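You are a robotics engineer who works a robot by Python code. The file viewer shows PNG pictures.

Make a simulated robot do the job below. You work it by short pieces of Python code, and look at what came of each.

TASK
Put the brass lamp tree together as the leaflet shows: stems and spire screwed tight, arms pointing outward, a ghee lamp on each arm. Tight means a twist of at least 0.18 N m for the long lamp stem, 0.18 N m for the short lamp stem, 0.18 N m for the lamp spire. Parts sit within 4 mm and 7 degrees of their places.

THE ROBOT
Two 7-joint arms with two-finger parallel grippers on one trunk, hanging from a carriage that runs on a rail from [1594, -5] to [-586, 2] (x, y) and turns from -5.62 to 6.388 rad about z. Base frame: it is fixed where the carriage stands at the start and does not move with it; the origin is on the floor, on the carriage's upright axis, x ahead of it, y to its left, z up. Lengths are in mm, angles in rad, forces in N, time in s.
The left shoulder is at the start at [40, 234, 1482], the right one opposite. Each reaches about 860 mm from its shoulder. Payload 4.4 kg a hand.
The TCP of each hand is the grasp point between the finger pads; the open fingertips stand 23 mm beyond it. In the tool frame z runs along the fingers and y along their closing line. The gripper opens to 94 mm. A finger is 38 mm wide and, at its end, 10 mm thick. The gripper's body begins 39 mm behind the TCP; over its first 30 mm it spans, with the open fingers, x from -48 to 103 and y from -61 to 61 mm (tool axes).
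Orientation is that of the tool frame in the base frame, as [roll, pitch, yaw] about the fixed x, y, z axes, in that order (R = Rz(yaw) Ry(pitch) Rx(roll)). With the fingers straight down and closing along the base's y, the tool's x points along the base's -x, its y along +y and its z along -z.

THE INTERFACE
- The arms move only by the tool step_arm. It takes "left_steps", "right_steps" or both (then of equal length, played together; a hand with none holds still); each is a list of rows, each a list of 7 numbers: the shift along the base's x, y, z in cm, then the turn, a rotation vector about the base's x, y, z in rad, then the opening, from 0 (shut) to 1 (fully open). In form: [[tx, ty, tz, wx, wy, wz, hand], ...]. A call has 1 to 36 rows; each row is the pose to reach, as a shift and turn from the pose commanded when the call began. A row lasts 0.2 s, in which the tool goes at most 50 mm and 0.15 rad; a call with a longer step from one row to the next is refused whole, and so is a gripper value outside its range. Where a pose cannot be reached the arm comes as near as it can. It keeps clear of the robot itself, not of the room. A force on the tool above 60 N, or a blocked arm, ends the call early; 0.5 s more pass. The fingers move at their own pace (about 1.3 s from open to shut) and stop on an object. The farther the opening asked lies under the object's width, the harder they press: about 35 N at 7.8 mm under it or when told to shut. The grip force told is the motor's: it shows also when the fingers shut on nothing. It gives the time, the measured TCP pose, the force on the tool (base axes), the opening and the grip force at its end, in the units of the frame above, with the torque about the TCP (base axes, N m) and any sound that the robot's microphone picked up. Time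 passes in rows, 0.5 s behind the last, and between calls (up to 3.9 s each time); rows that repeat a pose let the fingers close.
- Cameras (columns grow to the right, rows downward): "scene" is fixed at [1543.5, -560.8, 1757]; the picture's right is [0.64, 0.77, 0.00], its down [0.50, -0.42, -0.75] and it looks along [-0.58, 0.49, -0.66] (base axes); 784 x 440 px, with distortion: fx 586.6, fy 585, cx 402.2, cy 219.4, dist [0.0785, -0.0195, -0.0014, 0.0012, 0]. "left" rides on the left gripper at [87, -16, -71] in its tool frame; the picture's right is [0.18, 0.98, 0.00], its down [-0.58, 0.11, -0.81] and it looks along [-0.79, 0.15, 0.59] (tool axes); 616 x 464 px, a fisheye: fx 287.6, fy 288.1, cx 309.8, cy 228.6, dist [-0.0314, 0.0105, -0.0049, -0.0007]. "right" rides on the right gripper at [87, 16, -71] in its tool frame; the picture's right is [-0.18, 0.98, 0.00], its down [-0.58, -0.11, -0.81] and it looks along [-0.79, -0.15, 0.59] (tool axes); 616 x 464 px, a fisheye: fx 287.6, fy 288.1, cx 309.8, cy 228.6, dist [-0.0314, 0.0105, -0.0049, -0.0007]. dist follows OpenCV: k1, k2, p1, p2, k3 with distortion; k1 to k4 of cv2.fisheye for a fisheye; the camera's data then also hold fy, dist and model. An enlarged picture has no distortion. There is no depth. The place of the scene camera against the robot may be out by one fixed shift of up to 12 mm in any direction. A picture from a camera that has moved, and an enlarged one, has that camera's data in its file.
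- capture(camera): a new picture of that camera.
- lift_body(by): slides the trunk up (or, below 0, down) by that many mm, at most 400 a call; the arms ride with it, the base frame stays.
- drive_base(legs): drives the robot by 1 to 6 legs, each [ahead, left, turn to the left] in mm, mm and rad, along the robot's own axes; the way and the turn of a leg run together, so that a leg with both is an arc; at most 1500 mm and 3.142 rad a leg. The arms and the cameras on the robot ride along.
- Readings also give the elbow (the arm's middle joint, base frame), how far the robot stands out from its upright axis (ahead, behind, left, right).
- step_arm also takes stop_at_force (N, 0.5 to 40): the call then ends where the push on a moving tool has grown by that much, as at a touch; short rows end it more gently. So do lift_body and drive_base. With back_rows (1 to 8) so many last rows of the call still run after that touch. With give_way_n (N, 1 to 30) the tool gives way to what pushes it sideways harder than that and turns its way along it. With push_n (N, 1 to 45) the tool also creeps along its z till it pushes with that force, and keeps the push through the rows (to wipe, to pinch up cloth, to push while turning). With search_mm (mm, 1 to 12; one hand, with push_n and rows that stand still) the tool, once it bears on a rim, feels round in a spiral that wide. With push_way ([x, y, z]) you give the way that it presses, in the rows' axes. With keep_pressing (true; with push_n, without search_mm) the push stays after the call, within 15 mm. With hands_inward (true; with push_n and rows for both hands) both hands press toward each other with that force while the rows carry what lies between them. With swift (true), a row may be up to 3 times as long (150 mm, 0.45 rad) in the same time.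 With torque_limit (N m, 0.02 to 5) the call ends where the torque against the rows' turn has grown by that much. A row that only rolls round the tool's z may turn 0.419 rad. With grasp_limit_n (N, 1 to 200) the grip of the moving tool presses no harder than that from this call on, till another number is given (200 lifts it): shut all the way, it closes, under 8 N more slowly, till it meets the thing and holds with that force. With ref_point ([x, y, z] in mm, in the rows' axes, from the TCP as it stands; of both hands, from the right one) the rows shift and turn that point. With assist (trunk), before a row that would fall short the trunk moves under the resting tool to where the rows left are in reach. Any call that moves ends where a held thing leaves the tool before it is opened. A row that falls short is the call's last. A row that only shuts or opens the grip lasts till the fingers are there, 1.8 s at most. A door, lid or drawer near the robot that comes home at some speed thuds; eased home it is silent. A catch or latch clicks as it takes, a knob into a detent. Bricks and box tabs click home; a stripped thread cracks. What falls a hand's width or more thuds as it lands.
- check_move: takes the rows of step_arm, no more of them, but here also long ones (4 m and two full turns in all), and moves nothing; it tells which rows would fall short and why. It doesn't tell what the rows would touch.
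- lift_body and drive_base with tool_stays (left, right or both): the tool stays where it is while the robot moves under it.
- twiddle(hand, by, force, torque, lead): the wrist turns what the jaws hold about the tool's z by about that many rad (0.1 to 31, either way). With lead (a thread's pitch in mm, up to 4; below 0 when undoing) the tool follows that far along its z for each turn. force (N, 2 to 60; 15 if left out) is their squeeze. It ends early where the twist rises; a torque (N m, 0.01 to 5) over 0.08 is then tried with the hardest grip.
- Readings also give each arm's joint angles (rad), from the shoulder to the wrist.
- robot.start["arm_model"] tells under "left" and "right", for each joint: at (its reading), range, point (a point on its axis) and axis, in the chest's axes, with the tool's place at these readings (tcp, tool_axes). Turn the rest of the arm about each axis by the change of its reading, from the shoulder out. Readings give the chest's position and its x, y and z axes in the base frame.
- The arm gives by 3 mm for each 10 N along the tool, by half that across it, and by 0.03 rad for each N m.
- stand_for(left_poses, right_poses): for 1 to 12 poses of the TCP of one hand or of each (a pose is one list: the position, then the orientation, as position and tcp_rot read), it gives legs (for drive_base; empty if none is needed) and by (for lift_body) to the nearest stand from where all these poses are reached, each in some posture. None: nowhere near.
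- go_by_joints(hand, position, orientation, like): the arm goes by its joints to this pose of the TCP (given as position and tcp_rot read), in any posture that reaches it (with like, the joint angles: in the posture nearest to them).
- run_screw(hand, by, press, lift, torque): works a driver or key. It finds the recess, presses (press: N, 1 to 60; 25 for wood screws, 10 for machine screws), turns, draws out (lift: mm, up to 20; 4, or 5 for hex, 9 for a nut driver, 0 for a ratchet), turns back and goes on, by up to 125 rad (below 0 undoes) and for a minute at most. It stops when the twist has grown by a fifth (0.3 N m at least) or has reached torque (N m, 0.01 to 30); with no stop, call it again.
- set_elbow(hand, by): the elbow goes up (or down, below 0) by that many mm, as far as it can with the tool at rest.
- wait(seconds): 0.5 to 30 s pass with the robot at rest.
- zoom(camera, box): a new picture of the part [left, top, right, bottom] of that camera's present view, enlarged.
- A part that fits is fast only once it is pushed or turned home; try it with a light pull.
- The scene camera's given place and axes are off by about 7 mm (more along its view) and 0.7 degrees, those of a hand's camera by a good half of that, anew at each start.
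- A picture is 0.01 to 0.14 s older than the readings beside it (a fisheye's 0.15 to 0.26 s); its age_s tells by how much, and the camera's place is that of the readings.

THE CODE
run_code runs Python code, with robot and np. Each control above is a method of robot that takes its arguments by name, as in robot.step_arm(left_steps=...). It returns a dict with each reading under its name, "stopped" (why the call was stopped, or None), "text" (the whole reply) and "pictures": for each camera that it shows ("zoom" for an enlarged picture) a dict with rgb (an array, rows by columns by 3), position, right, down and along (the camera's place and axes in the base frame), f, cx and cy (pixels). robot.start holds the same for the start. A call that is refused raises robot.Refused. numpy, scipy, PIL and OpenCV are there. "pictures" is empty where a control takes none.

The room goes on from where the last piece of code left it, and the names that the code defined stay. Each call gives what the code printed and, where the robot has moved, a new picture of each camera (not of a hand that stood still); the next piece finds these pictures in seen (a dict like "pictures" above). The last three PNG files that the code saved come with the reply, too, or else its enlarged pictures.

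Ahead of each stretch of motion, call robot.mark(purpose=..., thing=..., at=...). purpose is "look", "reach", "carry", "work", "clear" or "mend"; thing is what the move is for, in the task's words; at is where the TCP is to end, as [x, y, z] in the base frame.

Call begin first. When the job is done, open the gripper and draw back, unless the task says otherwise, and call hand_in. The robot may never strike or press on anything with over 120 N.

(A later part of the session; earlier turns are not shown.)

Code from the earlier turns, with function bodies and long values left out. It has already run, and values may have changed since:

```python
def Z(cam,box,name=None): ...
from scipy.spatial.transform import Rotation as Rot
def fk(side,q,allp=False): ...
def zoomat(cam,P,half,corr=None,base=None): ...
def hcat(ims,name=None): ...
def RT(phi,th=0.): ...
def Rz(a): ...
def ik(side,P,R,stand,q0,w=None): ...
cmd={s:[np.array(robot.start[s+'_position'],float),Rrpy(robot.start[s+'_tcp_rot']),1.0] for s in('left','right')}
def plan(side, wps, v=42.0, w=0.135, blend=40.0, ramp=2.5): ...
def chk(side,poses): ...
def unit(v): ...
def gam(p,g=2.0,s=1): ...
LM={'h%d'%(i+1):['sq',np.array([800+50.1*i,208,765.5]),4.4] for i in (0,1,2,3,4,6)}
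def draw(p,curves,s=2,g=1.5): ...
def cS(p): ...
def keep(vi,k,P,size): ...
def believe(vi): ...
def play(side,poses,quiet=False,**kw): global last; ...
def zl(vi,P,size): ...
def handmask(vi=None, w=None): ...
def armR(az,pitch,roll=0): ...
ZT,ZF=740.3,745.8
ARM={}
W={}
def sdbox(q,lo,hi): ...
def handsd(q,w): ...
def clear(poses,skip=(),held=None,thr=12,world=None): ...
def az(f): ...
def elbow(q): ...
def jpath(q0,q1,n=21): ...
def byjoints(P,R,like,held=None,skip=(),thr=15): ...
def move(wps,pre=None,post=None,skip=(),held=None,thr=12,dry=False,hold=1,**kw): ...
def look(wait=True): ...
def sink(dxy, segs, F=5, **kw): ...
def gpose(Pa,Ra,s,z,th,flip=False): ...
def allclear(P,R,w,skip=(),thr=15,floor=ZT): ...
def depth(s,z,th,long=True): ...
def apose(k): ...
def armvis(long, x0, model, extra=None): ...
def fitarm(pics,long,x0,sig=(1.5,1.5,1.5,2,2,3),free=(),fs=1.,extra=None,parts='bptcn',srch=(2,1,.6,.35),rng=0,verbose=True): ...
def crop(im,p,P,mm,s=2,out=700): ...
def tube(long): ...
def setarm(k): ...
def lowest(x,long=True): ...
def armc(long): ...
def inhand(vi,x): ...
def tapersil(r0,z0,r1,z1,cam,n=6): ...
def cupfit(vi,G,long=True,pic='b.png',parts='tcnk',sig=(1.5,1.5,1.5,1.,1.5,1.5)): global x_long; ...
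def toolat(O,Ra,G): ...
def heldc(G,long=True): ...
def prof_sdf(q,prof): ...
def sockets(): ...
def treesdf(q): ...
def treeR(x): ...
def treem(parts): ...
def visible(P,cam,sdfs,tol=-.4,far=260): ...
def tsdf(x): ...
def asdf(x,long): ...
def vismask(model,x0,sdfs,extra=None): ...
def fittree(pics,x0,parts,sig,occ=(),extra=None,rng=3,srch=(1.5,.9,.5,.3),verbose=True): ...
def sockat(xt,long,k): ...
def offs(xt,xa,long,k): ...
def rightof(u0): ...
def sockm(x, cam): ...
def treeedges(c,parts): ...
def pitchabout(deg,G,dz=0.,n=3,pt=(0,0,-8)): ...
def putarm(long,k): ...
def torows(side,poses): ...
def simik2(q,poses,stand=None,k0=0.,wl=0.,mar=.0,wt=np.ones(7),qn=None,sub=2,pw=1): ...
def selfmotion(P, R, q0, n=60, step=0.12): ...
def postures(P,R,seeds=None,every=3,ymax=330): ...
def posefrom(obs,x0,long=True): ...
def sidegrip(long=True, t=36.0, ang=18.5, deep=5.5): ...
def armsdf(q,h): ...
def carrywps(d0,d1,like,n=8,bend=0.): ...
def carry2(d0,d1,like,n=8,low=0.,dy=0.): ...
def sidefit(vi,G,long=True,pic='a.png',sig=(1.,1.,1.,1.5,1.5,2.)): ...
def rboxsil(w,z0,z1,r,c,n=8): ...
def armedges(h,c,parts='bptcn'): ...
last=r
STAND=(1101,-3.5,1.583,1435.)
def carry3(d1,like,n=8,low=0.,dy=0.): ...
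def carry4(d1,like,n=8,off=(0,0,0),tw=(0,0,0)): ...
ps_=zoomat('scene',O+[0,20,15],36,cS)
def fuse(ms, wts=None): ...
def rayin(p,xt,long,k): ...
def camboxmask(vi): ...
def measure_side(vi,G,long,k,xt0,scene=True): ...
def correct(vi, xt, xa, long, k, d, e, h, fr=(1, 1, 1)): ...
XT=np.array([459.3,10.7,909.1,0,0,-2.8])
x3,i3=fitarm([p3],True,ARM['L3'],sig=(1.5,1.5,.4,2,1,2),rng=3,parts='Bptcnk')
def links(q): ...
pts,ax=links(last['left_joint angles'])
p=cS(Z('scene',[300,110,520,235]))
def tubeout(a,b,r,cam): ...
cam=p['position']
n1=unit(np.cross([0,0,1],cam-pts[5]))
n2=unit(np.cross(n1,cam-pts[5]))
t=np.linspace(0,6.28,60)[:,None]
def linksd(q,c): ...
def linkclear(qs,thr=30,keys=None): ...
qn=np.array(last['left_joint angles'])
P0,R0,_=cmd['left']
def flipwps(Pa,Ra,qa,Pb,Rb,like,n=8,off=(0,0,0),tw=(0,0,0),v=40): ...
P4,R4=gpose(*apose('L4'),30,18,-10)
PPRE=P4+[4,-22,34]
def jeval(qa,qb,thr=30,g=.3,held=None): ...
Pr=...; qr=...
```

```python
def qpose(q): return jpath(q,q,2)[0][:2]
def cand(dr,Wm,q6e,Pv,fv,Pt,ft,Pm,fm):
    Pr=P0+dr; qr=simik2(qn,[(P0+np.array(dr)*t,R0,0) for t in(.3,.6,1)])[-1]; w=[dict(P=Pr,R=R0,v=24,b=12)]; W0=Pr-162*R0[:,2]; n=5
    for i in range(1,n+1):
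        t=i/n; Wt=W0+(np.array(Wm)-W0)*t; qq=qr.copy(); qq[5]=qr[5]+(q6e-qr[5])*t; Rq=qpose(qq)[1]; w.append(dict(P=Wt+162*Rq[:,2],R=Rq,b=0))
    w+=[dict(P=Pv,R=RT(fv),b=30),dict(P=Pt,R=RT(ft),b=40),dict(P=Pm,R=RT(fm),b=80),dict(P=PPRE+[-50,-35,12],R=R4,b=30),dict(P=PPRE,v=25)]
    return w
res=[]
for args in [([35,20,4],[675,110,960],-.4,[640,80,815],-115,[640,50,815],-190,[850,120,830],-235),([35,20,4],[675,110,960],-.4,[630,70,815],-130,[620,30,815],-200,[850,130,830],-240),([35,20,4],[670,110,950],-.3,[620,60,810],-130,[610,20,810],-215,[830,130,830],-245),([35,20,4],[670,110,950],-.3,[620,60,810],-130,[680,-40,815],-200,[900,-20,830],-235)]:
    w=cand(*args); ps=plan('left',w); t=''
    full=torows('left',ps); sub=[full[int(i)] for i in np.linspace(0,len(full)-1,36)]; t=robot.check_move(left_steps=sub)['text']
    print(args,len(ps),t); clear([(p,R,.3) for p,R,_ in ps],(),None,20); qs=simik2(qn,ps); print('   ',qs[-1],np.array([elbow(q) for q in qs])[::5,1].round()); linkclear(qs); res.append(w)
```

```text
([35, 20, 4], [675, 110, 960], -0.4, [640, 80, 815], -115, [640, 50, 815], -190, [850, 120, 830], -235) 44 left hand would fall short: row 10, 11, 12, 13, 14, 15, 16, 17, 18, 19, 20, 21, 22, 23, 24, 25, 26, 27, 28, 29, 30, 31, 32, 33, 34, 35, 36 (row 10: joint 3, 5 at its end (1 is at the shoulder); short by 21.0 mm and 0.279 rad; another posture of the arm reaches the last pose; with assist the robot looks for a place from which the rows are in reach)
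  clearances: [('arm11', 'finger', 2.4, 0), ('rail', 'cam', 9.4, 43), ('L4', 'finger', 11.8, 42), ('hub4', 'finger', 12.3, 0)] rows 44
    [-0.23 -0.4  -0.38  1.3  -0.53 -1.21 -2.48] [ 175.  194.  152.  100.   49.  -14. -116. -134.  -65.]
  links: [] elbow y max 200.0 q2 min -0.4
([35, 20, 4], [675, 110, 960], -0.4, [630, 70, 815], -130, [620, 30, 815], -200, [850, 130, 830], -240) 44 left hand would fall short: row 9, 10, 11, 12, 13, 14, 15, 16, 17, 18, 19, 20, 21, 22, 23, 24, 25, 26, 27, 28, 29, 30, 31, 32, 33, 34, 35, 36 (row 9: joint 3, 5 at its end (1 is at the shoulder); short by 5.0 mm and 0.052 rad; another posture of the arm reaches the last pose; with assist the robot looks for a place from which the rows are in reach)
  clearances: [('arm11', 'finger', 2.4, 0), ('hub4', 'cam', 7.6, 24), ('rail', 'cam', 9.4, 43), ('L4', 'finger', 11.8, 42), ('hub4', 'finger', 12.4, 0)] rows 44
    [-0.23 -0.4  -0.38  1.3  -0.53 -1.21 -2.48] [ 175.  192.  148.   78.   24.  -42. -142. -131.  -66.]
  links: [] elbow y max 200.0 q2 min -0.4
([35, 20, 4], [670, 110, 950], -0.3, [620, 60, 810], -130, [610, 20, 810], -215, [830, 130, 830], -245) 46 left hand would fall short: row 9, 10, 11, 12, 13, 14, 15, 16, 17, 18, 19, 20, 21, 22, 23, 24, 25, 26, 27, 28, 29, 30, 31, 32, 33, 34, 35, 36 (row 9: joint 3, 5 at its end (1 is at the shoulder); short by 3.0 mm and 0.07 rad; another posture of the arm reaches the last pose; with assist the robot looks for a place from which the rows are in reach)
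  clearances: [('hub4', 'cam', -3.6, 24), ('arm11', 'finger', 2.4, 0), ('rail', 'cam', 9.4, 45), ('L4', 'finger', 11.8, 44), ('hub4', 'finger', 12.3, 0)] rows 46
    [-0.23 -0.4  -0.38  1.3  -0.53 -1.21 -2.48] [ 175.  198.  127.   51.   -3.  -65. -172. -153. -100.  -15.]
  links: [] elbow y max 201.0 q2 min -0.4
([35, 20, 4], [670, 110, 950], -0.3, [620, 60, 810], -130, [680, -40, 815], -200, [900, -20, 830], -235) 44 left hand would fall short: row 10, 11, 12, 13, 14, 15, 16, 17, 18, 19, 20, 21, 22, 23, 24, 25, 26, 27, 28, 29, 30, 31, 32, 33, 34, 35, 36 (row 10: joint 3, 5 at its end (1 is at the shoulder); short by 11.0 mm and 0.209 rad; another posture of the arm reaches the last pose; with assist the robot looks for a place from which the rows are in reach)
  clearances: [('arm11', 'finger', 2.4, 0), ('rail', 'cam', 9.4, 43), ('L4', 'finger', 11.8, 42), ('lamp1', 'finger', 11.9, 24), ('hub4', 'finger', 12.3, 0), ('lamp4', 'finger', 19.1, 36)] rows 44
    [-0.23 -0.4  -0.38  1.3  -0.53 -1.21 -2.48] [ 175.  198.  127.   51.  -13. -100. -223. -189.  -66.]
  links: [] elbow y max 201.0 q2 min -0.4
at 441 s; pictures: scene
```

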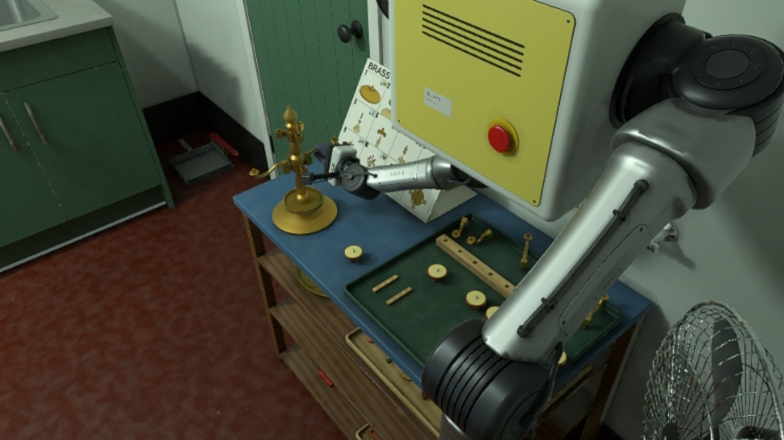

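```python
Pr=P0+[48,30,4]; print(chk('left',plan('left',[dict(P=P0+[28,2,0]),dict(P=Pr)])))
qr=simik2(qn,[(P0+(Pr-P0)*t,R0,0) for t in(.3,.6,1)])[-1]; print(qr)
def minclear(qa,qb,keys=('hub4','hub3','ss','ls','arm11','lamp1','leaflet','base','trayrim','L3','S1','S2','lamp2','rack')):
    c=np.concatenate([W[k][::3] for k in keys if k in W]); out=[]
    for p,R,_ in jpath(qa,qb,17)[1:]:
        m=np.linalg.norm(c-p,axis=1)<240
        out.append(min(min(v.min() for v in handsd((c[m]-p)@R,28).values()) if m.any() else 99,p[2]-35-ZT))
    return min(out)
out=[]
for Pm in([700,100,830],[720,60,830],[740,120,830],[700,140,830],[760,20,840],[700,40,830]):
  for fm in(-140,-170,-200):
    for like in([-.2,-.35,1.1,1.7,.1,-1.2,-2.],[-.5,-.2,.6,1.7,.1,-1.2,-2.],[.2,-.35,1.7,1.7,-.1,-1.2,-2.5]):
        qb,e,el=ik('left',np.array(Pm,float),RT(fm),STAND,like,w=[3,1,3,1,1,1,.3])
        if e<1 and qb[1]>-.34 and qb[6]>-2.9: out.append((round(minclear(qr,qb),1),Pm,fm,qb.round(2),el.round()))
for o in sorted(out,key=lambda t:-t[0])[:12]: print(o)
```

```text
every row is in reach
[ 0.5  -0.29  2.11  1.55 -1.13  0.63 -1.18]
(np.float64(-4.5), [740, 120, 830], -200, array([-0.51, -0.22,  0.59,  1.87,  0.12, -1.33, -2.58]), array([ 932., -122., 1099.]))
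(np.float64(-4.8), [740, 120, 830], -170, array([-0.5 , -0.22,  0.6 ,  1.87,  0.12, -1.33, -2.06]), array([ 933., -121., 1099.]))
(np.float64(-4.9), [720, 60, 830], -140, array([-0.61, -0.22,  0.67,  1.87,  0.22, -1.27, -1.63]), array([ 932., -156., 1117.]))
(np.float64(-4.9), [720, 60, 830], -170, array([-0.61, -0.22,  0.67,  1.87,  0.23, -1.27, -2.14]), array([ 930., -157., 1117.]))
(np.float64(-4.9), [740, 120, 830], -140, array([-0.5 , -0.23,  0.6 ,  1.87,  0.11, -1.33, -1.54]), array([ 934., -120., 1099.]))
(np.float64(-5.5), [700, 100, 830], -200, array([-0.54, -0.13,  0.63,  1.83,  0.22, -1.32, -2.59]), array([ 897., -137., 1101.]))
(np.float64(-5.7), [700, 100, 830], -140, array([-0.54, -0.13,  0.64,  1.83,  0.22, -1.32, -1.56]), array([ 900., -135., 1101.]))
(np.float64(-6.2), [700, 40, 830], -170, array([-0.64, -0.18,  0.7 ,  1.85,  0.29, -1.25, -2.17]), array([ 916., -168., 1122.]))
(np.float64(-6.8), [700, 40, 830], -140, array([-0.64, -0.18,  0.7 ,  1.85,  0.29, -1.25, -1.65]), array([ 917., -168., 1122.]))
(np.float64(-6.9), [700, 140, 830], -140, array([-0.46, -0.1 ,  0.59,  1.8 ,  0.18, -1.37, -1.5 ]), array([ 888., -110., 1088.]))
(np.float64(-7.4), [720, 60, 830], -200, array([-0.61, -0.21,  0.66,  1.87,  0.23, -1.27, -2.66]), array([ 929., -157., 1118.]))
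(np.float64(-7.9), [700, 140, 830], -200, array([-0.47, -0.09,  0.59,  1.8 ,  0.18, -1.36, -2.54]), array([ 886., -111., 1089.]))
at 441 s; pictures: scene
```

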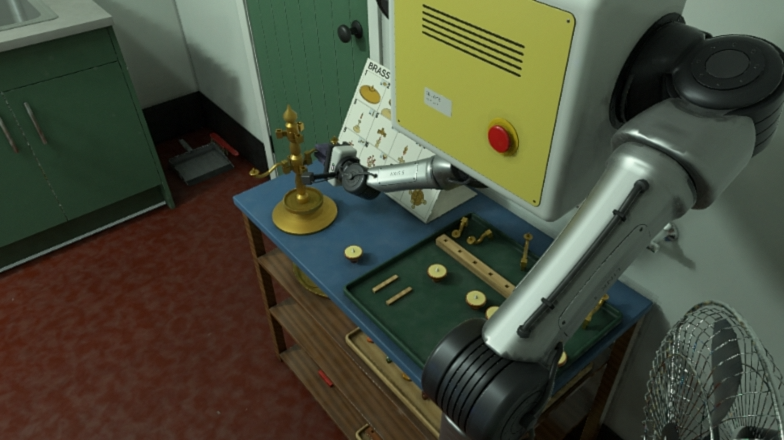

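```python
out=[]
for dr in([48,30,4],[55,70,4]):
 Pr=P0+dr; qr=simik2(qn,[(P0+(Pr-P0)*t,R0,0) for t in(.3,.6,1)])[-1]; print(qr,chk('left',plan('left',[dict(P=P0+[28,2,0]),dict(P=Pr)])))
 for Pm in([650,100,815],[660,130,815],[640,70,810],[670,160,815]):
  for fm in(-90,-120,-145):
    for like in([.5,-.25,2.1,1.7,-.2,-1.15,-2.6],[.3,-.3,1.8,1.7,-.1,-1.2,-2.5],[0,-.3,1.4,1.7,0,-1.2,-2.3]):
        qb,e,el=ik('left',np.array(Pm,float),RT(fm),STAND,like,w=[3,1,3,1,1,1,.3])
        if e<1 and qb[1]>-.33 and qb[6]>-2.9: out.append((float(round(minclear(qr,qb),1)),dr,Pm,fm,qb.round(2),el.round()))
for o in sorted(out,key=lambda t:-t[0])[:30]: print(o)
```

```text
[ 0.5  -0.29  2.11  1.55 -1.13  0.63 -1.18] every row is in reach
[ 0.58 -0.3   2.13  1.53 -1.12  0.65 -1.28] every row is in reach
(35.0, [55, 70, 4], [670, 160, 815], -90, array([ 0.61, -0.31,  2.02,  1.68, -0.45, -1.18, -1.87]), array([ 951.,  232., 1128.]))
(34.8, [55, 70, 4], [670, 160, 815], -120, array([ 0.61, -0.31,  2.02,  1.68, -0.45, -1.18, -2.39]), array([ 951.,  232., 1127.]))
(34.5, [55, 70, 4], [670, 160, 815], -145, array([ 0.6 , -0.31,  2.02,  1.68, -0.45, -1.18, -2.83]), array([ 952.,  231., 1127.]))
(33.9, [55, 70, 4], [660, 130, 815], -90, array([ 0.57, -0.28,  2.05,  1.7 , -0.41, -1.21, -1.93]), array([ 940.,  221., 1118.]))
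(33.8, [55, 70, 4], [660, 130, 815], -120, array([ 0.57, -0.28,  2.05,  1.7 , -0.41, -1.21, -2.45]), array([ 941.,  221., 1118.]))
(33.6, [55, 70, 4], [660, 130, 815], -145, array([ 0.57, -0.28,  2.04,  1.7 , -0.41, -1.21, -2.88]), array([ 941.,  220., 1118.]))
(32.9, [55, 70, 4], [650, 100, 815], -90, array([ 0.53, -0.25,  2.08,  1.7 , -0.37, -1.25, -1.98]), array([ 928.,  209., 1109.]))
(32.9, [55, 70, 4], [650, 100, 815], -120, array([ 0.53, -0.25,  2.07,  1.7 , -0.37, -1.25, -2.5 ]), array([ 929.,  209., 1109.]))
(31.1, [55, 70, 4], [640, 70, 810], -120, array([ 0.49, -0.21,  2.1 ,  1.67, -0.33, -1.26, -2.55]), array([ 914.,  194., 1099.]))
(30.8, [55, 70, 4], [650, 100, 815], -90, array([ 0.32, -0.32,  1.79,  1.7 , -0.25, -1.32, -1.73]), array([ 955.,  142., 1086.]))
(30.7, [55, 70, 4], [650, 100, 815], -120, array([ 0.32, -0.32,  1.79,  1.7 , -0.25, -1.32, -2.25]), array([ 955.,  142., 1086.]))
(30.5, [55, 70, 4], [650, 100, 815], -145, array([ 0.31, -0.32,  1.78,  1.7 , -0.25, -1.32, -2.69]), array([ 955.,  141., 1086.]))
(30.5, [55, 70, 4], [640, 70, 810], -90, array([ 0.28, -0.29,  1.82,  1.67, -0.2 , -1.33, -1.78]), array([ 943.,  127., 1079.]))
(30.5, [55, 70, 4], [640, 70, 810], -120, array([ 0.27, -0.29,  1.82,  1.67, -0.2 , -1.33, -2.3 ]), array([ 944.,  127., 1079.]))
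(30.4, [55, 70, 4], [640, 70, 810], -145, array([ 0.27, -0.29,  1.82,  1.67, -0.2 , -1.33, -2.73]), array([ 944.,  126., 1079.]))
(29.1, [48, 30, 4], [670, 160, 815], -145, array([ 0.6 , -0.31,  2.02,  1.68, -0.45, -1.18, -2.83]), array([ 952.,  231., 1127.]))
(29.0, [48, 30, 4], [670, 160, 815], -90, array([ 0.61, -0.31,  2.02,  1.68, -0.45, -1.18, -1.87]), array([ 951.,  232., 1128.]))
(29.0, [48, 30, 4], [670, 160, 815], -120, array([ 0.61, -0.31,  2.02,  1.68, -0.45, -1.18, -2.39]), array([ 951.,  232., 1127.]))
(28.4, [48, 30, 4], [660, 130, 815], -145, array([ 0.57, -0.28,  2.04,  1.7 , -0.41, -1.21, -2.88]), array([ 941.,  220., 1118.]))
(28.3, [48, 30, 4], [660, 130, 815], -120, array([ 0.57, -0.28,  2.05,  1.7 , -0.41, -1.21, -2.45]), array([ 941.,  221., 1118.]))
(28.2, [48, 30, 4], [660, 130, 815], -90, array([ 0.57, -0.28,  2.05,  1.7 , -0.41, -1.21, -1.93]), array([ 940.,  221., 1118.]))
(27.9, [55, 70, 4], [640, 70, 810], -90, array([ 0.49, -0.2 ,  2.11,  1.67, -0.33, -1.26, -2.03]), array([ 914.,  195., 1099.]))
(23.0, [48, 30, 4], [650, 100, 815], -145, array([ 0.31, -0.32,  1.78,  1.7 , -0.25, -1.32, -2.69]), array([ 955.,  141., 1086.]))
(21.2, [48, 30, 4], [650, 100, 815], -120, array([ 0.53, -0.25,  2.07,  1.7 , -0.37, -1.25, -2.5 ]), array([ 929.,  209., 1109.]))
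(20.7, [48, 30, 4], [650, 100, 815], -120, array([ 0.32, -0.32,  1.79,  1.7 , -0.25, -1.32, -2.25]), array([ 955.,  142., 1086.]))
(20.2, [55, 70, 4], [650, 100, 815], -145, array([ 0.01, -0.33,  1.39,  1.7 , -0.07, -1.38, -2.36]), array([ 958.,   44., 1071.]))
(19.9, [55, 70, 4], [650, 100, 815], -120, array([ 0.01, -0.33,  1.39,  1.7 , -0.07, -1.38, -1.92]), array([ 958.,   44., 1071.]))
(19.3, [55, 70, 4], [640, 70, 810], -90, array([-0.03, -0.31,  1.43,  1.67, -0.02, -1.37, -1.44]), array([ 950.,   29., 1069.]))
(19.1, [48, 30, 4], [650, 100, 815], -90, array([ 0.53, -0.25,  2.08,  1.7 , -0.37, -1.25, -1.98]), array([ 928.,  209., 1109.]))
(18.5, [48, 30, 4], [650, 100, 815], -90, array([ 0.32, -0.32,  1.79,  1.7 , -0.25, -1.32, -1.73]), array([ 955.,  142., 1086.]))
at 441 s; pictures: scene
```

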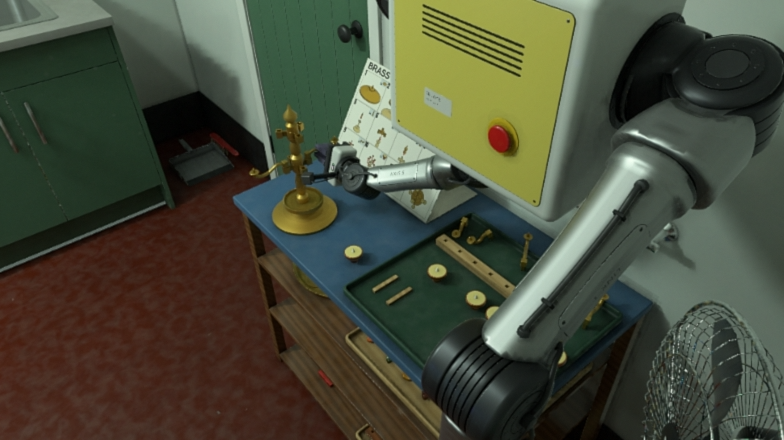

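```python
Pr=P0+[55,70,4]
robot.mark(purpose='clear',thing='long lamp arm',at=[float(v) for v in Pr.round()])
r=play('left',[(P0+[0,0,1.],R0,0.),(P0+[0,0,1.],R0,.3)],quiet=True)
r=move([dict(P=P0+[32,0,1],R=R0,v=14,b=12),dict(P=Pr,v=28)],thr=10,hold=0)
robot.mark(purpose='reach',thing='long lamp arm',at=[float(v) for v in P4.round()])
qa=np.array(r['left_joint angles']); like=[.2,-.3,1.72,1.67,-.15,-1.35,-2.7]; qb=ik('left',np.array([640,70,810.]),RT(-148),STAND,like)[0]; mc=minclear(qa,qb); print(qb,mc)
if mc>22:
    r=byjoints([640,70,810.],RT(-148),like,thr=30)
    for w in ([dict(P=[655,60,812],R=RT(-195),b=30),dict(P=[850,130,830],R=RT(-235),b=80),dict(P=PPRE+[-50,-35,12],R=R4,b=30),dict(P=PPRE,v=25)],[dict(P=[680,40,812],R=RT(-185),b=40),dict(P=[880,90,830],R=RT(-225),b=80),dict(P=PPRE+[-50,-35,12],R=R4,b=30),dict(P=PPRE,v=25)]):
        ps=plan('left',w); print(len(ps),chk('left',ps)); clear(ps,(),None,25); qs=simik2(last['left_joint angles'],ps); print(qs[-1]); linkclear(qs)
ps_=zoomat('scene',[460,40,925],36,cS); gam(ps_,1.5,2).save('a.png')
```

```text
clearances: [('arm11', 'finger', 6.2, 0), ('hub4', 'finger', 8.2, 0)] rows 7
t 443.4   | [537.2 150.5 920.3] meas-cmd [-0.74  0.25  1.3 ] mrad [-2. -2.  2.] F [-0.5, -0.5, -0.2] T [-0.02, 0.05, -0.01] w 28.3 gf 0.1 
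    q [0.593, -0.293, 2.143, 1.538, -1.131, 0.653, -1.276] el [947.9, 226.8, 1123.2]
[ 0.2  -0.31  1.72  1.67 -0.16 -1.35 -2.7 ] 27.95928563804959
  clearances: [('arm11', 'finger', 28.6, 2)] rows 21
Traceback (most recent call last):
  File "code179", line 8, in <module>
    r=byjoints([640,70,810.],RT(-148),like,thr=30)
  File "code48", line 9, in byjoints
    r=robot.go_by_joints(hand='left',position=[float(x) for x in P],orientation=[float(x) for x in rpy(R)],like=[float(x) for x in qb])
Refused: it found no way there; nothing moved
at 443 s; pictures: scene, left
```

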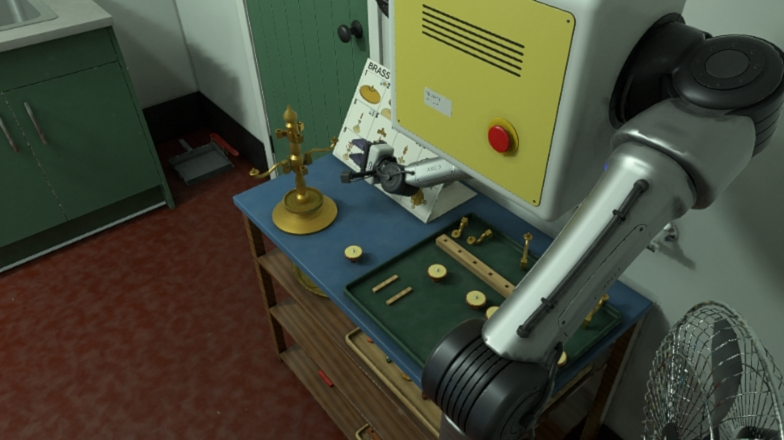

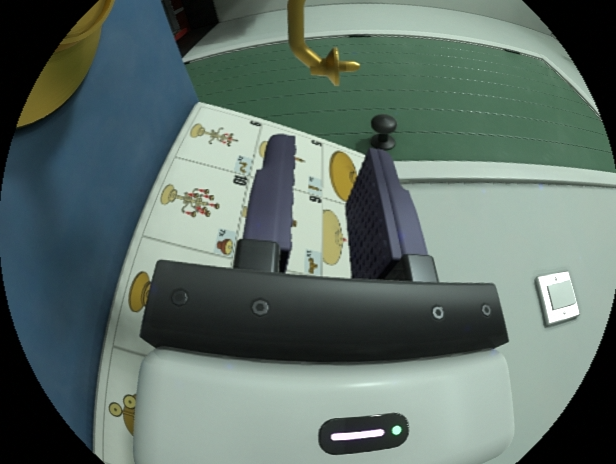

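```python
qa=np.array(last['left_joint angles'])
for Pm,fm,like in (([640,70,812.],-125,[.49,-.2,2.1,1.67,-.33,-1.26,-2.6]),([625,70,815.],-120,[.55,-.1,2.2,1.67,-.4,-1.26,-2.6])):
    qb=ik('left',np.array(Pm),RT(fm),STAND,like)[0]; mc=minclear(qa,qb); print(qb,mc)
    if mc>22:
        try: r=byjoints(Pm,RT(fm),like,thr=30); break
        except robot.Refused as e: print('refused',e)
for w in ([dict(P=[655,60,812],R=RT(-195),b=30),dict(P=[850,130,830],R=RT(-235),b=80),dict(P=PPRE+[-50,-35,12],R=R4,b=30),dict(P=PPRE,v=25)],[dict(P=[680,40,812],R=RT(-185),b=40),dict(P=[880,90,830],R=RT(-225),b=80),dict(P=PPRE+[-50,-35,12],R=R4,b=30),dict(P=PPRE,v=25)]):
    ps=plan('left',w); print(len(ps),chk('left',ps)); clear(ps,(),None,25); qs=simik2(last['left_joint angles'],ps); print(qs[-1]); linkclear(qs)
```

```text
[ 0.48 -0.21  2.09  1.68 -0.33 -1.27 -2.63] 31.597476755532927
  clearances: [] rows 21
t 446.6   | [639.7  70.1 811.8] meas-cmd [-0.3  0.1 -0.2] mrad [1. 2. 2.] F [-0.4, -0.7, -0.7] T [-0.01, -0.01, 0.01] w 28.3 gf 0.0 
    q [0.419, -0.243, 2.009, 1.679, -0.286, -1.292, -2.555] el [926.1, 175.9, 1092.4]
26 left hand would fall short: row 5, 6, 7, 8, 9, 10, 11, 12, 13, 14, 15, 16, 17, 18, 19, 20, 21, 22, 23, 24, 25, 26 (row 5: the arm would meet the robot's body; short by 1.0 mm and 0.087 rad; another posture of the arm reaches the last pose; with assist the robot looks for a place from which the rows are in reach)
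  clearances: [('rail', 'cam', 9.4, 25), ('L4', 'finger', 11.8, 24), ('lamp2', 'finger', 20.8, 15), ('S3', 'finger', 22.1, 20), ('lamp1', 'finger', 22.4, 9)] rows 26
[-0.23 -0.4  -0.38  1.3  -0.53 -1.21 -2.48]
  links: [] elbow y max 171.0 q2 min -0.4
25 left hand would fall short: row 5, 6, 7, 8, 9, 10, 11, 12, 13, 14, 15, 16, 17, 18, 19, 20, 21, 22, 23, 24, 25 (row 5: the arm would meet the robot's body; short by 5.0 mm and 0.105 rad; another posture of the arm reaches the last pose; with assist the robot looks for a place from which the rows are in reach)
  clearances: [('rail', 'cam', 9.4, 24), ('L4', 'finger', 11.7, 23), ('lamp2', 'finger', 19.2, 13), ('lamp1', 'finger', 19.4, 6), ('S3', 'finger', 22.5, 19), ('lamp3', 'finger', 23.2, 17)] rows 25
[-0.23 -0.4  -0.38  1.3  -0.53 -1.21 -2.48]
  links: [] elbow y max 171.0 q2 min -0.4
at 447 s; pictures: scene, left
```

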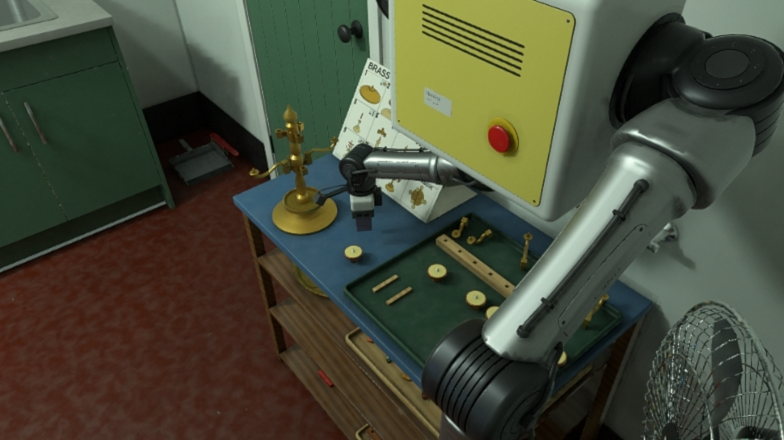

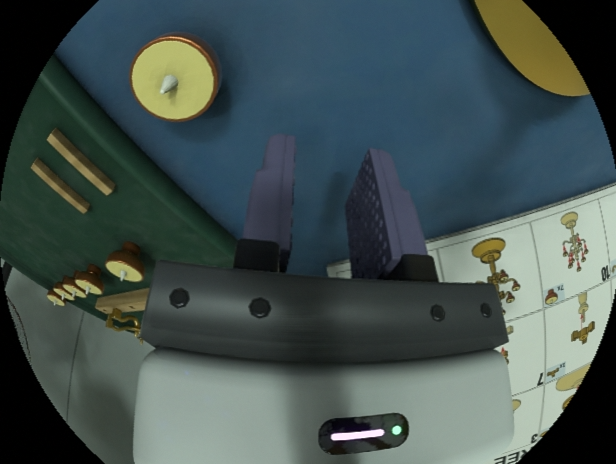

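```python
def lean(f,a,azim): return Rot.from_rotvec(np.radians(a)*np.cross([0,0,1],az(azim))).as_matrix()@RT(f)
tail=[dict(P=[880,110,835],R=RT(-235),b=80),dict(P=PPRE+[-50,-35,12],R=R4,b=30),dict(P=PPRE,v=25)]
C=[]
for h in ([dict(P=[635,70,785],R=lean(-150,8,180),b=10),dict(P=[645,70,785],R=lean(-200,10,180),b=30),dict(P=[740,80,820],R=RT(-215),b=40)],
          [dict(P=[630,60,790],R=lean(-150,12,200),b=10),dict(P=[640,60,790],R=lean(-205,14,200),b=30),dict(P=[740,60,820],R=RT(-215),b=40)],
          [dict(P=[615,-30,800],R=lean(-145,6,200),b=30),dict(P=[615,-70,800],R=lean(-200,6,200),b=30),dict(P=[740,-60,820],R=RT(-210),b=40)],
          [dict(P=[615,120,790],R=lean(-150,6,180),b=10),dict(P=[625,120,790],R=lean(-200,8,180),b=30),dict(P=[740,120,820],R=RT(-215),b=40)]):
    w=h+tail; ps=plan('left',w); print(len(ps),chk('left',ps)); clear(ps,(),None,20); qs=simik2(last['left_joint angles'],ps); print(qs[-1],qs[:12,1]); linkclear(qs); C.append(w)
```

```text
27 left hand would fall short: row 14 (row 14: the arm would meet the robot's body; short by 41.0 mm and 0.122 rad; another posture of the arm reaches the last pose; with assist the robot looks for a place from which the rows are in reach)
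  clearances: [('rail', 'cam', 9.4, 26), ('L4', 'finger', 11.8, 25), ('lamp1', 'finger', 16.5, 11), ('floor', 'finger', 18.6, 6)] rows 27
[-0.23 -0.4  -0.38  1.3  -0.53 -1.21 -2.48] [-0.24 -0.23 -0.22 -0.2  -0.2  -0.2  -0.22 -0.23 -0.22 -0.19 -0.15 -0.19]
  links: [] elbow y max 170.0 q2 min -0.4
28 left hand would fall short: row 26 (row 26: the arm would meet the robot's body; short by 13.0 mm and 0.0 rad; another posture of the arm reaches the last pose; with assist the robot looks for a place from which the rows are in reach)
  clearances: [('rail', 'cam', 9.4, 27), ('lamp1', 'finger', 9.5, 12), ('L4', 'finger', 11.8, 26)] rows 28
[-0.23 -0.4  -0.38  1.3  -0.53 -1.21 -2.48] [-0.24 -0.23 -0.2  -0.18 -0.16 -0.17 -0.19 -0.19 -0.18 -0.16 -0.11 -0.05]
  links: [] elbow y max 170.0 q2 min -0.4
29 left hand would fall short: row 28 (row 28: the arm would meet the robot's body; short by 22.0 mm and 0.0 rad; another posture of the arm reaches the last pose; with assist the robot looks for a place from which the rows are in reach)
  clearances: [('rail', 'cam', 9.4, 28), ('L4', 'finger', 11.8, 27), ('lamp1', 'finger', 14.7, 2)] rows 29
[-0.23 -0.4  -0.38  1.3  -0.53 -1.21 -2.48] [-0.24 -0.21 -0.18 -0.14 -0.15 -0.18 -0.19 -0.19 -0.16 -0.12 -0.06 -0.11]
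  links: [] elbow y max 166.0 q2 min -0.4
27 left hand would fall short: row 26 (row 26: the arm would meet the robot's body; short by 10.0 mm and 0.0 rad; another posture of the arm reaches the last pose; with assist the robot looks for a place from which the rows are in reach)
  clearances: [('rail', 'cam', 9.4, 26), ('L4', 'finger', 11.8, 25)] rows 27
[-0.23 -0.4  -0.38  1.3  -0.53 -1.21 -2.48] [-0.24 -0.23 -0.21 -0.18 -0.17 -0.17 -0.18 -0.19 -0.18 -0.16 -0.12 -0.19]
  links: [] elbow y max 172.0 q2 min -0.4
at 447 s; pictures: scene
```

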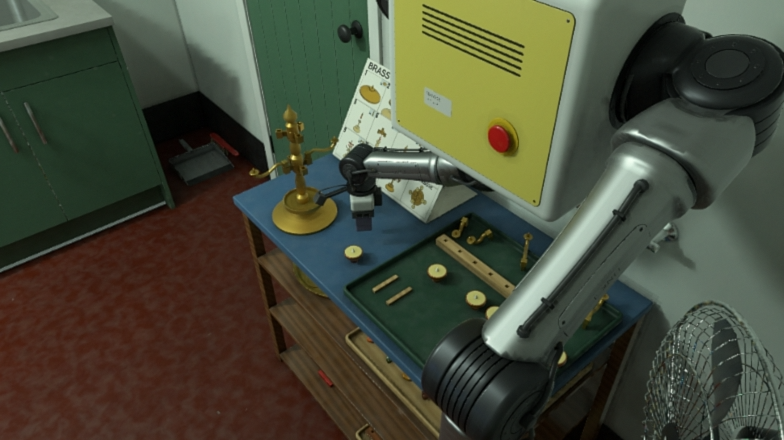

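```python
head=[dict(P=[615,120,792],R=lean(-150,6,180),b=10),dict(P=[625,120,792],R=lean(-200,8,180),b=30),dict(P=[740,130,820],R=RT(-215),b=40)]
PPRE=P4+[4,-25,30]; C=[]
for tl_ in ([dict(P=[900,180,838],R=RT(-245,-2),b=80),dict(P=[1080,215,830],R=RT(-262,-6),b=40),dict(P=PPRE,R=R4,v=25)],
            [dict(P=[880,200,838],R=RT(-245,-2),b=80),dict(P=[1050,220,830],R=RT(-270,-6),b=40),dict(P=PPRE,R=R4,v=25)],
            [dict(P=[900,180,838],R=RT(-245,-2),v=30,b=80),dict(P=[1080,215,830],R=RT(-262,-6),v=30,b=40),dict(P=PPRE,R=R4,v=18)]):
    w=head+tl_; ps=plan('left',w+[dict(P=P4)]); print(len(ps),chk('left',ps)); clear(ps,(),None,20); qs=simik2(last['left_joint angles'],ps); print(qs[-1]); linkclear(qs); C.append(w)
```

```text
29 left hand would fall short: row 26 (row 26: the arm would meet the robot's body; short by 23.0 mm and 0.017 rad; another posture of the arm reaches the last pose; with assist the robot looks for a place from which the rows are in reach)
  clearances: [('L4', 'finger', 3.5, 26), ('floor', 'finger', 8.4, 28), ('rail', 'cam', 16.0, 26), ('trayrim', 'finger', 17.1, 27), ('S3', 'finger', 17.6, 22)] rows 29
[-0.12 -0.4  -0.33  1.11 -0.51 -1.11 -2.45]
  links: [] elbow y max 172.0 q2 min -0.4
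29 left hand would fall short: row 26 (row 26: the arm would meet the robot's body; short by 11.0 mm and 0.017 rad; another posture of the arm reaches the last pose; with assist the robot looks for a place from which the rows are in reach)
  clearances: [('L4', 'finger', 2.4, 26), ('S3', 'finger', 7.9, 22), ('floor', 'finger', 8.4, 28), ('rail', 'cam', 15.7, 26), ('trayrim', 'finger', 17.1, 27)] rows 29
[-0.12 -0.4  -0.33  1.11 -0.51 -1.11 -2.45]
  links: [] elbow y max 172.0 q2 min -0.4
34 left hand would fall short: row 32 (row 32: the arm would meet the robot's body; short by 10.0 mm and 0.0 rad; another posture of the arm reaches the last pose; with assist the robot looks for a place from which the rows are in reach)
  clearances: [('L4', 'finger', 3.8, 31), ('floor', 'finger', 8.4, 33), ('rail', 'cam', 16.1, 31), ('trayrim', 'finger', 17.1, 32), ('S3', 'finger', 17.6, 25)] rows 34
[-0.12 -0.4  -0.33  1.11 -0.51 -1.11 -2.45]
  links: [] elbow y max 172.0 q2 min -0.4
at 447 s; pictures: scene
```

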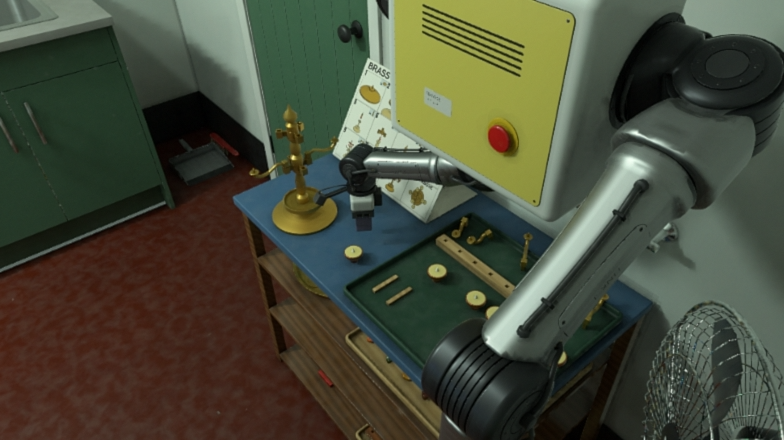

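```python
PPRE=P4+[8,-52,44]
w=head+[dict(P=[900,175,845],R=RT(-245,-2),b=80),dict(P=[1080,205,840],R=RT(-260,-5),v=34,b=40),dict(P=PPRE,R=R4,v=22)]
ps=plan('left',w); t=chk('left',ps); print(len(ps),t); clear(ps,(),None,22)
import re
m=re.search(r'short by ([\d.]+) mm',t)
if 'every row' in t or (t.count(',')<2 and float(m.group(1))<25):
    r=play('left',ps+[ps[-1]]); print(r['stands out'],[l for l in r['text'].split('\n') if 'short' in l])
    vi=look(); hm=handmask(vi); Pb,Rb=apose('L4'); pa=zl(vi,Pb+Rb@[35,0,8],30); pb=zl(vi,Pb+Rb@[5,0,0],24)
    x4,i4=fitarm([pa,pb],True,ARM['L4'],sig=(1.5,1.5,1.,1.5,1,1.5),rng=4,extra=[hm]*2,parts='Bptcnk'); print(lowest(x4))
    hcat([i.resize((700,700)) for i in i4]).save('a.png')
```

```text
29 every row is in reach
  clearances: [] rows 29
t 452.8   | [1176.4  231.4  822.7] meas-cmd [0.17 0.26 0.12] mrad [-1.  2.  1.] F [-0.6, 0.1, -0.2] T [0.0, 0.0, 0.04] w 28.3 gf 0.1 
    q [-0.159, -0.175, -0.757, 1.386, -0.302, -1.354, -2.171] el [956.6, -0.9, 1070.7]
[340.0, 347.0, 301.0, 293.0] []
fit [1174.2   249.28  763.02  100.86    7.05   -1.  ] +- [0.11 0.14 0.35 0.08 0.4  0.22] n 147 inl 0.8
(np.float64(745.43), np.float64(751.78))
at 453 s; pictures: scene, left, a.png
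```

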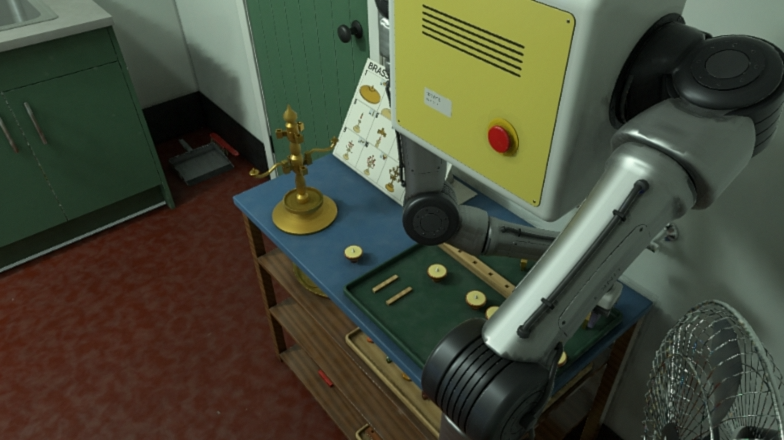

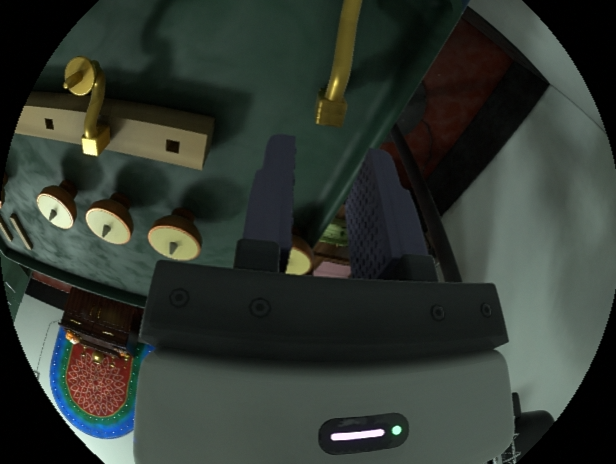

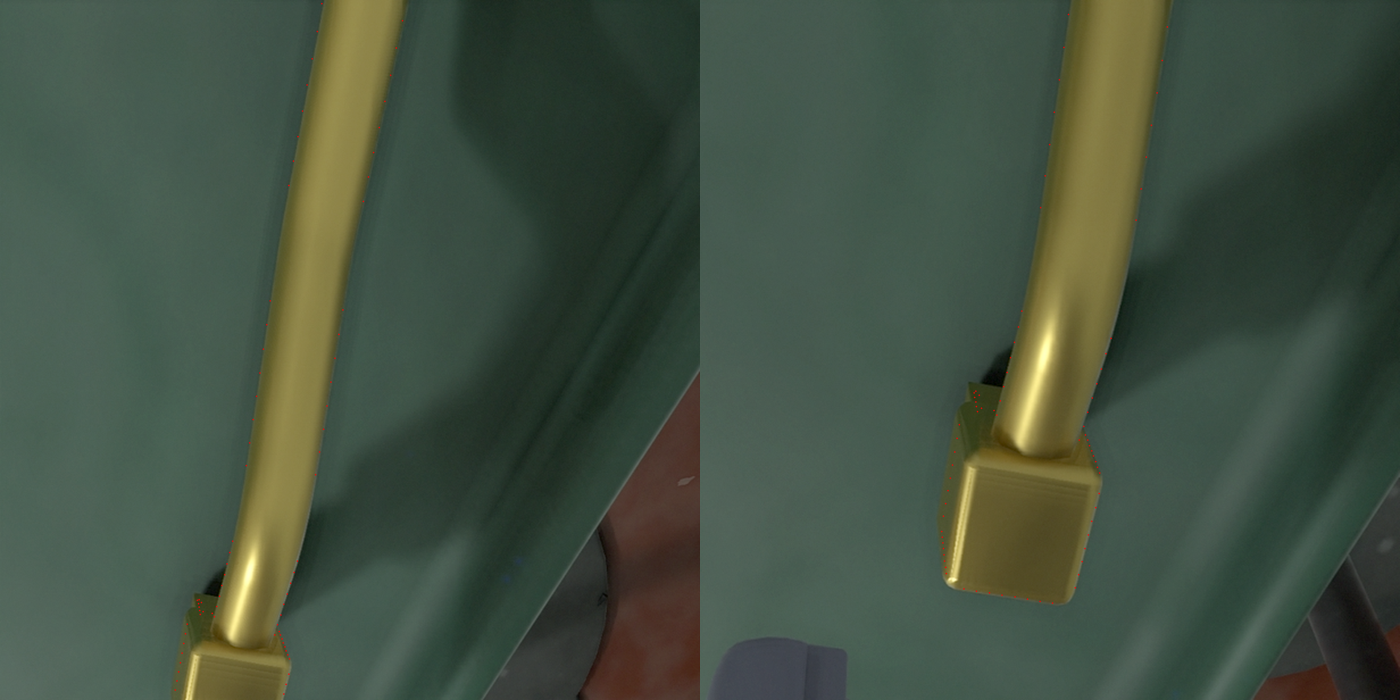

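```python
for k in('lamp3','lamp4','lamp5','lamp6'): keep(vi,k,np.r_[LM[k][1][:2],770],30)
keep(vi,'S3',[1048,225,775],40)
ARM['L4']=[x4[0],x4[1],763.3,100.85,6.2,0.]; setarm('L4'); believe(vi); Pb,Rb=apose('L4'); P4,R4=gpose(Pb,Rb,30,18,-10)
r=move([dict(P=P4+[3,-17,15],R=R4,v=18,b=10),dict(P=P4,v=8,g=.25)],thr=20)
vi=look(); hm=handmask(vi); pa=zl(vi,Pb+Rb@[72,0,18],22); pb=zl(vi,Pb+Rb@[12,0,6],22)
x4,i4=fitarm([pa,pb],True,ARM['L4'],sig=(1.5,1.5,1.5,1.5,1,2),rng=2,extra=[hm]*2,parts='Bptcnk'); print(lowest(x4)); x_long=True; G0=inhand(vi,x4)
hcat([i.resize((700,700)) for i in i4]).save('a.png')
```

```text
clearances: [('L4', 'finger', 5.7, 5), ('floor', 'finger', 7.9, 6), ('trayrim', 'finger', 16.3, 3)] rows 7
t 455.1   | [1169.3  280.5  778.1] meas-cmd [1.08 0.02 0.15] mrad [1. 1. 3.] F [0.2, 0.2, -0.1] T [0.0, -0.03, -0.02] w 23.7 gf 0.2 
    q [0.033, -0.162, -0.798, 1.112, -0.157, -1.218, -2.108] el [946.4, 70.8, 1068.8]
fit [1174.5   248.46  762.7   100.9     5.06    0.34] +- [0.04 0.05 0.09 0.04 0.06 0.11] n 163 inl 0.84
(np.float64(745.19), np.float64(753.73))
  TCP in arm frame [31.1  -0.44 18.46] theta -8.85 yaw 0.02 roll 0.36 | origin in tool [-33.57  -0.57  13.46] cup [49.62 -0.4   5.66]
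at 456 s; pictures: scene, left, a.png
```

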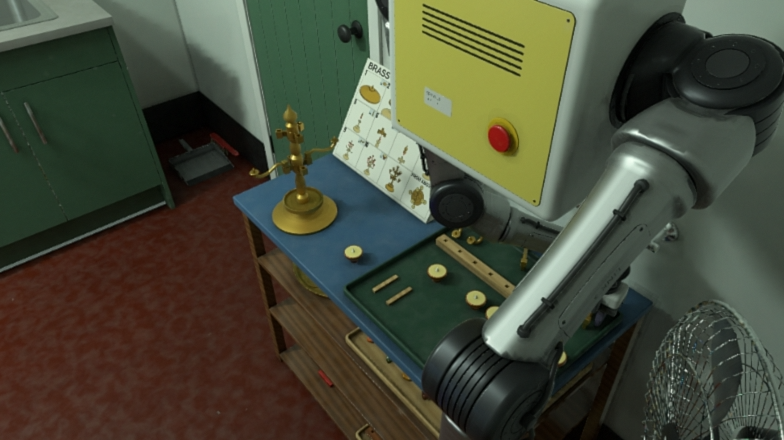

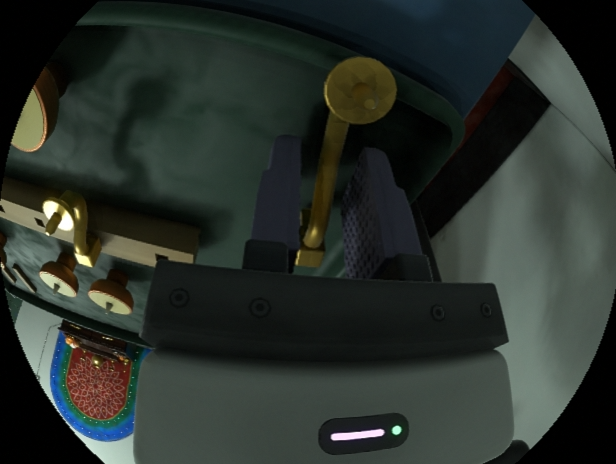

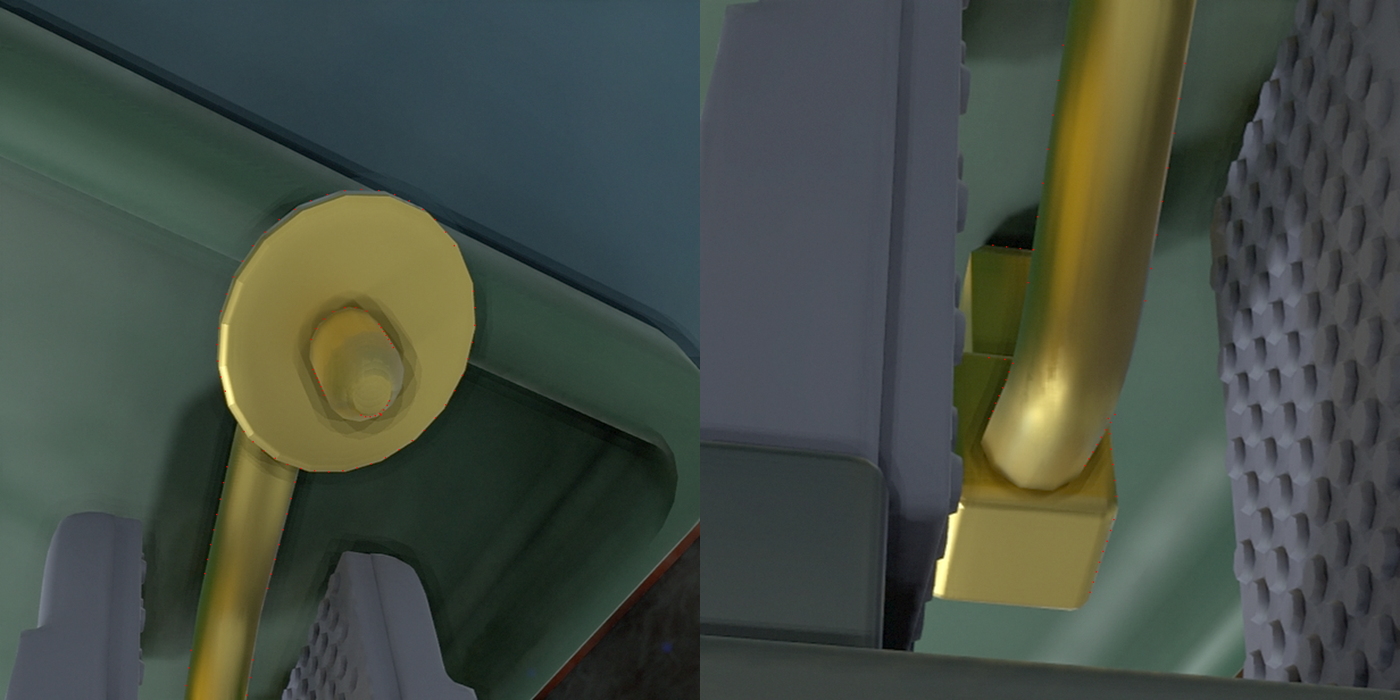

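```python
P,R,g=cmd['left']; r=play('left',[(P+R@[0,-.4,0],R,g),(P+R@[0,-.4,0],R,0.)]); G0=(G0[0]+[0,.4,0],G0[1]); P0,R0,_=cmd['left']
if 6<r['left_gripper_width']<9:
    W.pop('L4',None); O0=P0+R0@G0[0]; e0=Rot.from_matrix(R0@G0[1]).as_euler('ZYX',degrees=True); tip0=O0+R0@G0[1]@[2.6,0,-17.3]; print(e0,tip0)
    def at(xy,azm,pit,h):
        Ra_=armR(azm,pit,0); return toolat(np.r_[xy,tip0[2]+h]-Ra_@[2.6,0,-17.3],Ra_,G0)
    A=at(tip0[:2],e0[0],e0[1],3.5); B=at(tip0[:2]+[-1,-26],99,e0[1]+2,3.5); C_=at([1165,180],96,12.7+(e0[1]-5.7),3.)
    robot.mark(purpose='carry',thing='long lamp arm',at=[float(v) for v in (C_[0]-[0,0,3]).round()])
    r=move([dict(P=A[0],R=A[1],v=4,b=2),dict(P=B[0],R=B[1],v=14,b=10),dict(P=C_[0],R=C_[1],v=14)],held=heldc(G0),thr=12)
    if not r['stopped']:
        r=sink([0,0],[(5,.7)],F=2.)
        vi=look(); print(last['left_force'],last['left_torque']); G1,x=cupfit(vi,G0,pic=None); print(lowest(x))
```

```text
t 456.5   | [1166.5  279.6  777.9] meas-cmd [-1.32 -0.8  -0.05] mrad [1. 1. 3.] F [-0.1, -0.3, 0.1] T [0.04, -0.02, 0.01] w 7.4 gf 34.9 
    q [0.03, -0.161, -0.798, 1.117, -0.157, -1.218, -2.108] el [948.6, 66.5, 1073.1]
[100.83   5.05   0.36] [1173.49  249.38  744.84]
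  clearances: [('floor', 'held', 1.7, 6), ('trayrim', 'held', 2.3, 0), ('floor', 'finger', 7.0, 6)] rows 7
t 458.4   | [1162.   215.2  776.7] meas-cmd [ 0.65  0.06 -0.17] mrad [4. 3. 3.] F [-0.3, 0.2, -1.4] T [-0.02, 0.0, -0.01] w 7.3 gf 34.9 
    q [-0.068, -0.103, -0.838, 1.234, -0.079, -1.293, -2.183] el [930.3, 31.3, 1067.1]
t 460.1 STOP: stopped in row 6 (left hand): the force on the tool changed by as much as was asked; the commanded pose now lies on the row's line, as far along as the tool got | [1161.3  214.4  774.7] meas-cmd [-0.05 -0.74  0.  ] mrad [4. 3. 3.] F [-0.8, -1.1, 0.6] T [-0.06, 0.01, -0.01] w 7.3 gf 35.0 
    q [-0.066, -0.106, -0.838, 1.222, -0.079, -1.286, -2.183] el [926.5, 32.1, 1064.7]
    went -2.0
[0.5, 0.7, 0.0] [-0.03, 0.01, -0.01]
fit [1165.25  180.98  761.81   96.13   11.82   -0.12] +- [0.28 0.1  0.32 0.26 0.21 0.26] n 96 inl 0.73
  TCP in arm frame [30.69  0.24 19.58] theta -8.75 yaw 0.15 roll 0.14 | origin in tool [-33.32   0.11  14.68] cup [49.86  0.38  6.75]
(np.float64(744.26), np.float64(745.18))
at 461 s; pictures: scene, left, 800_zoom.png
```

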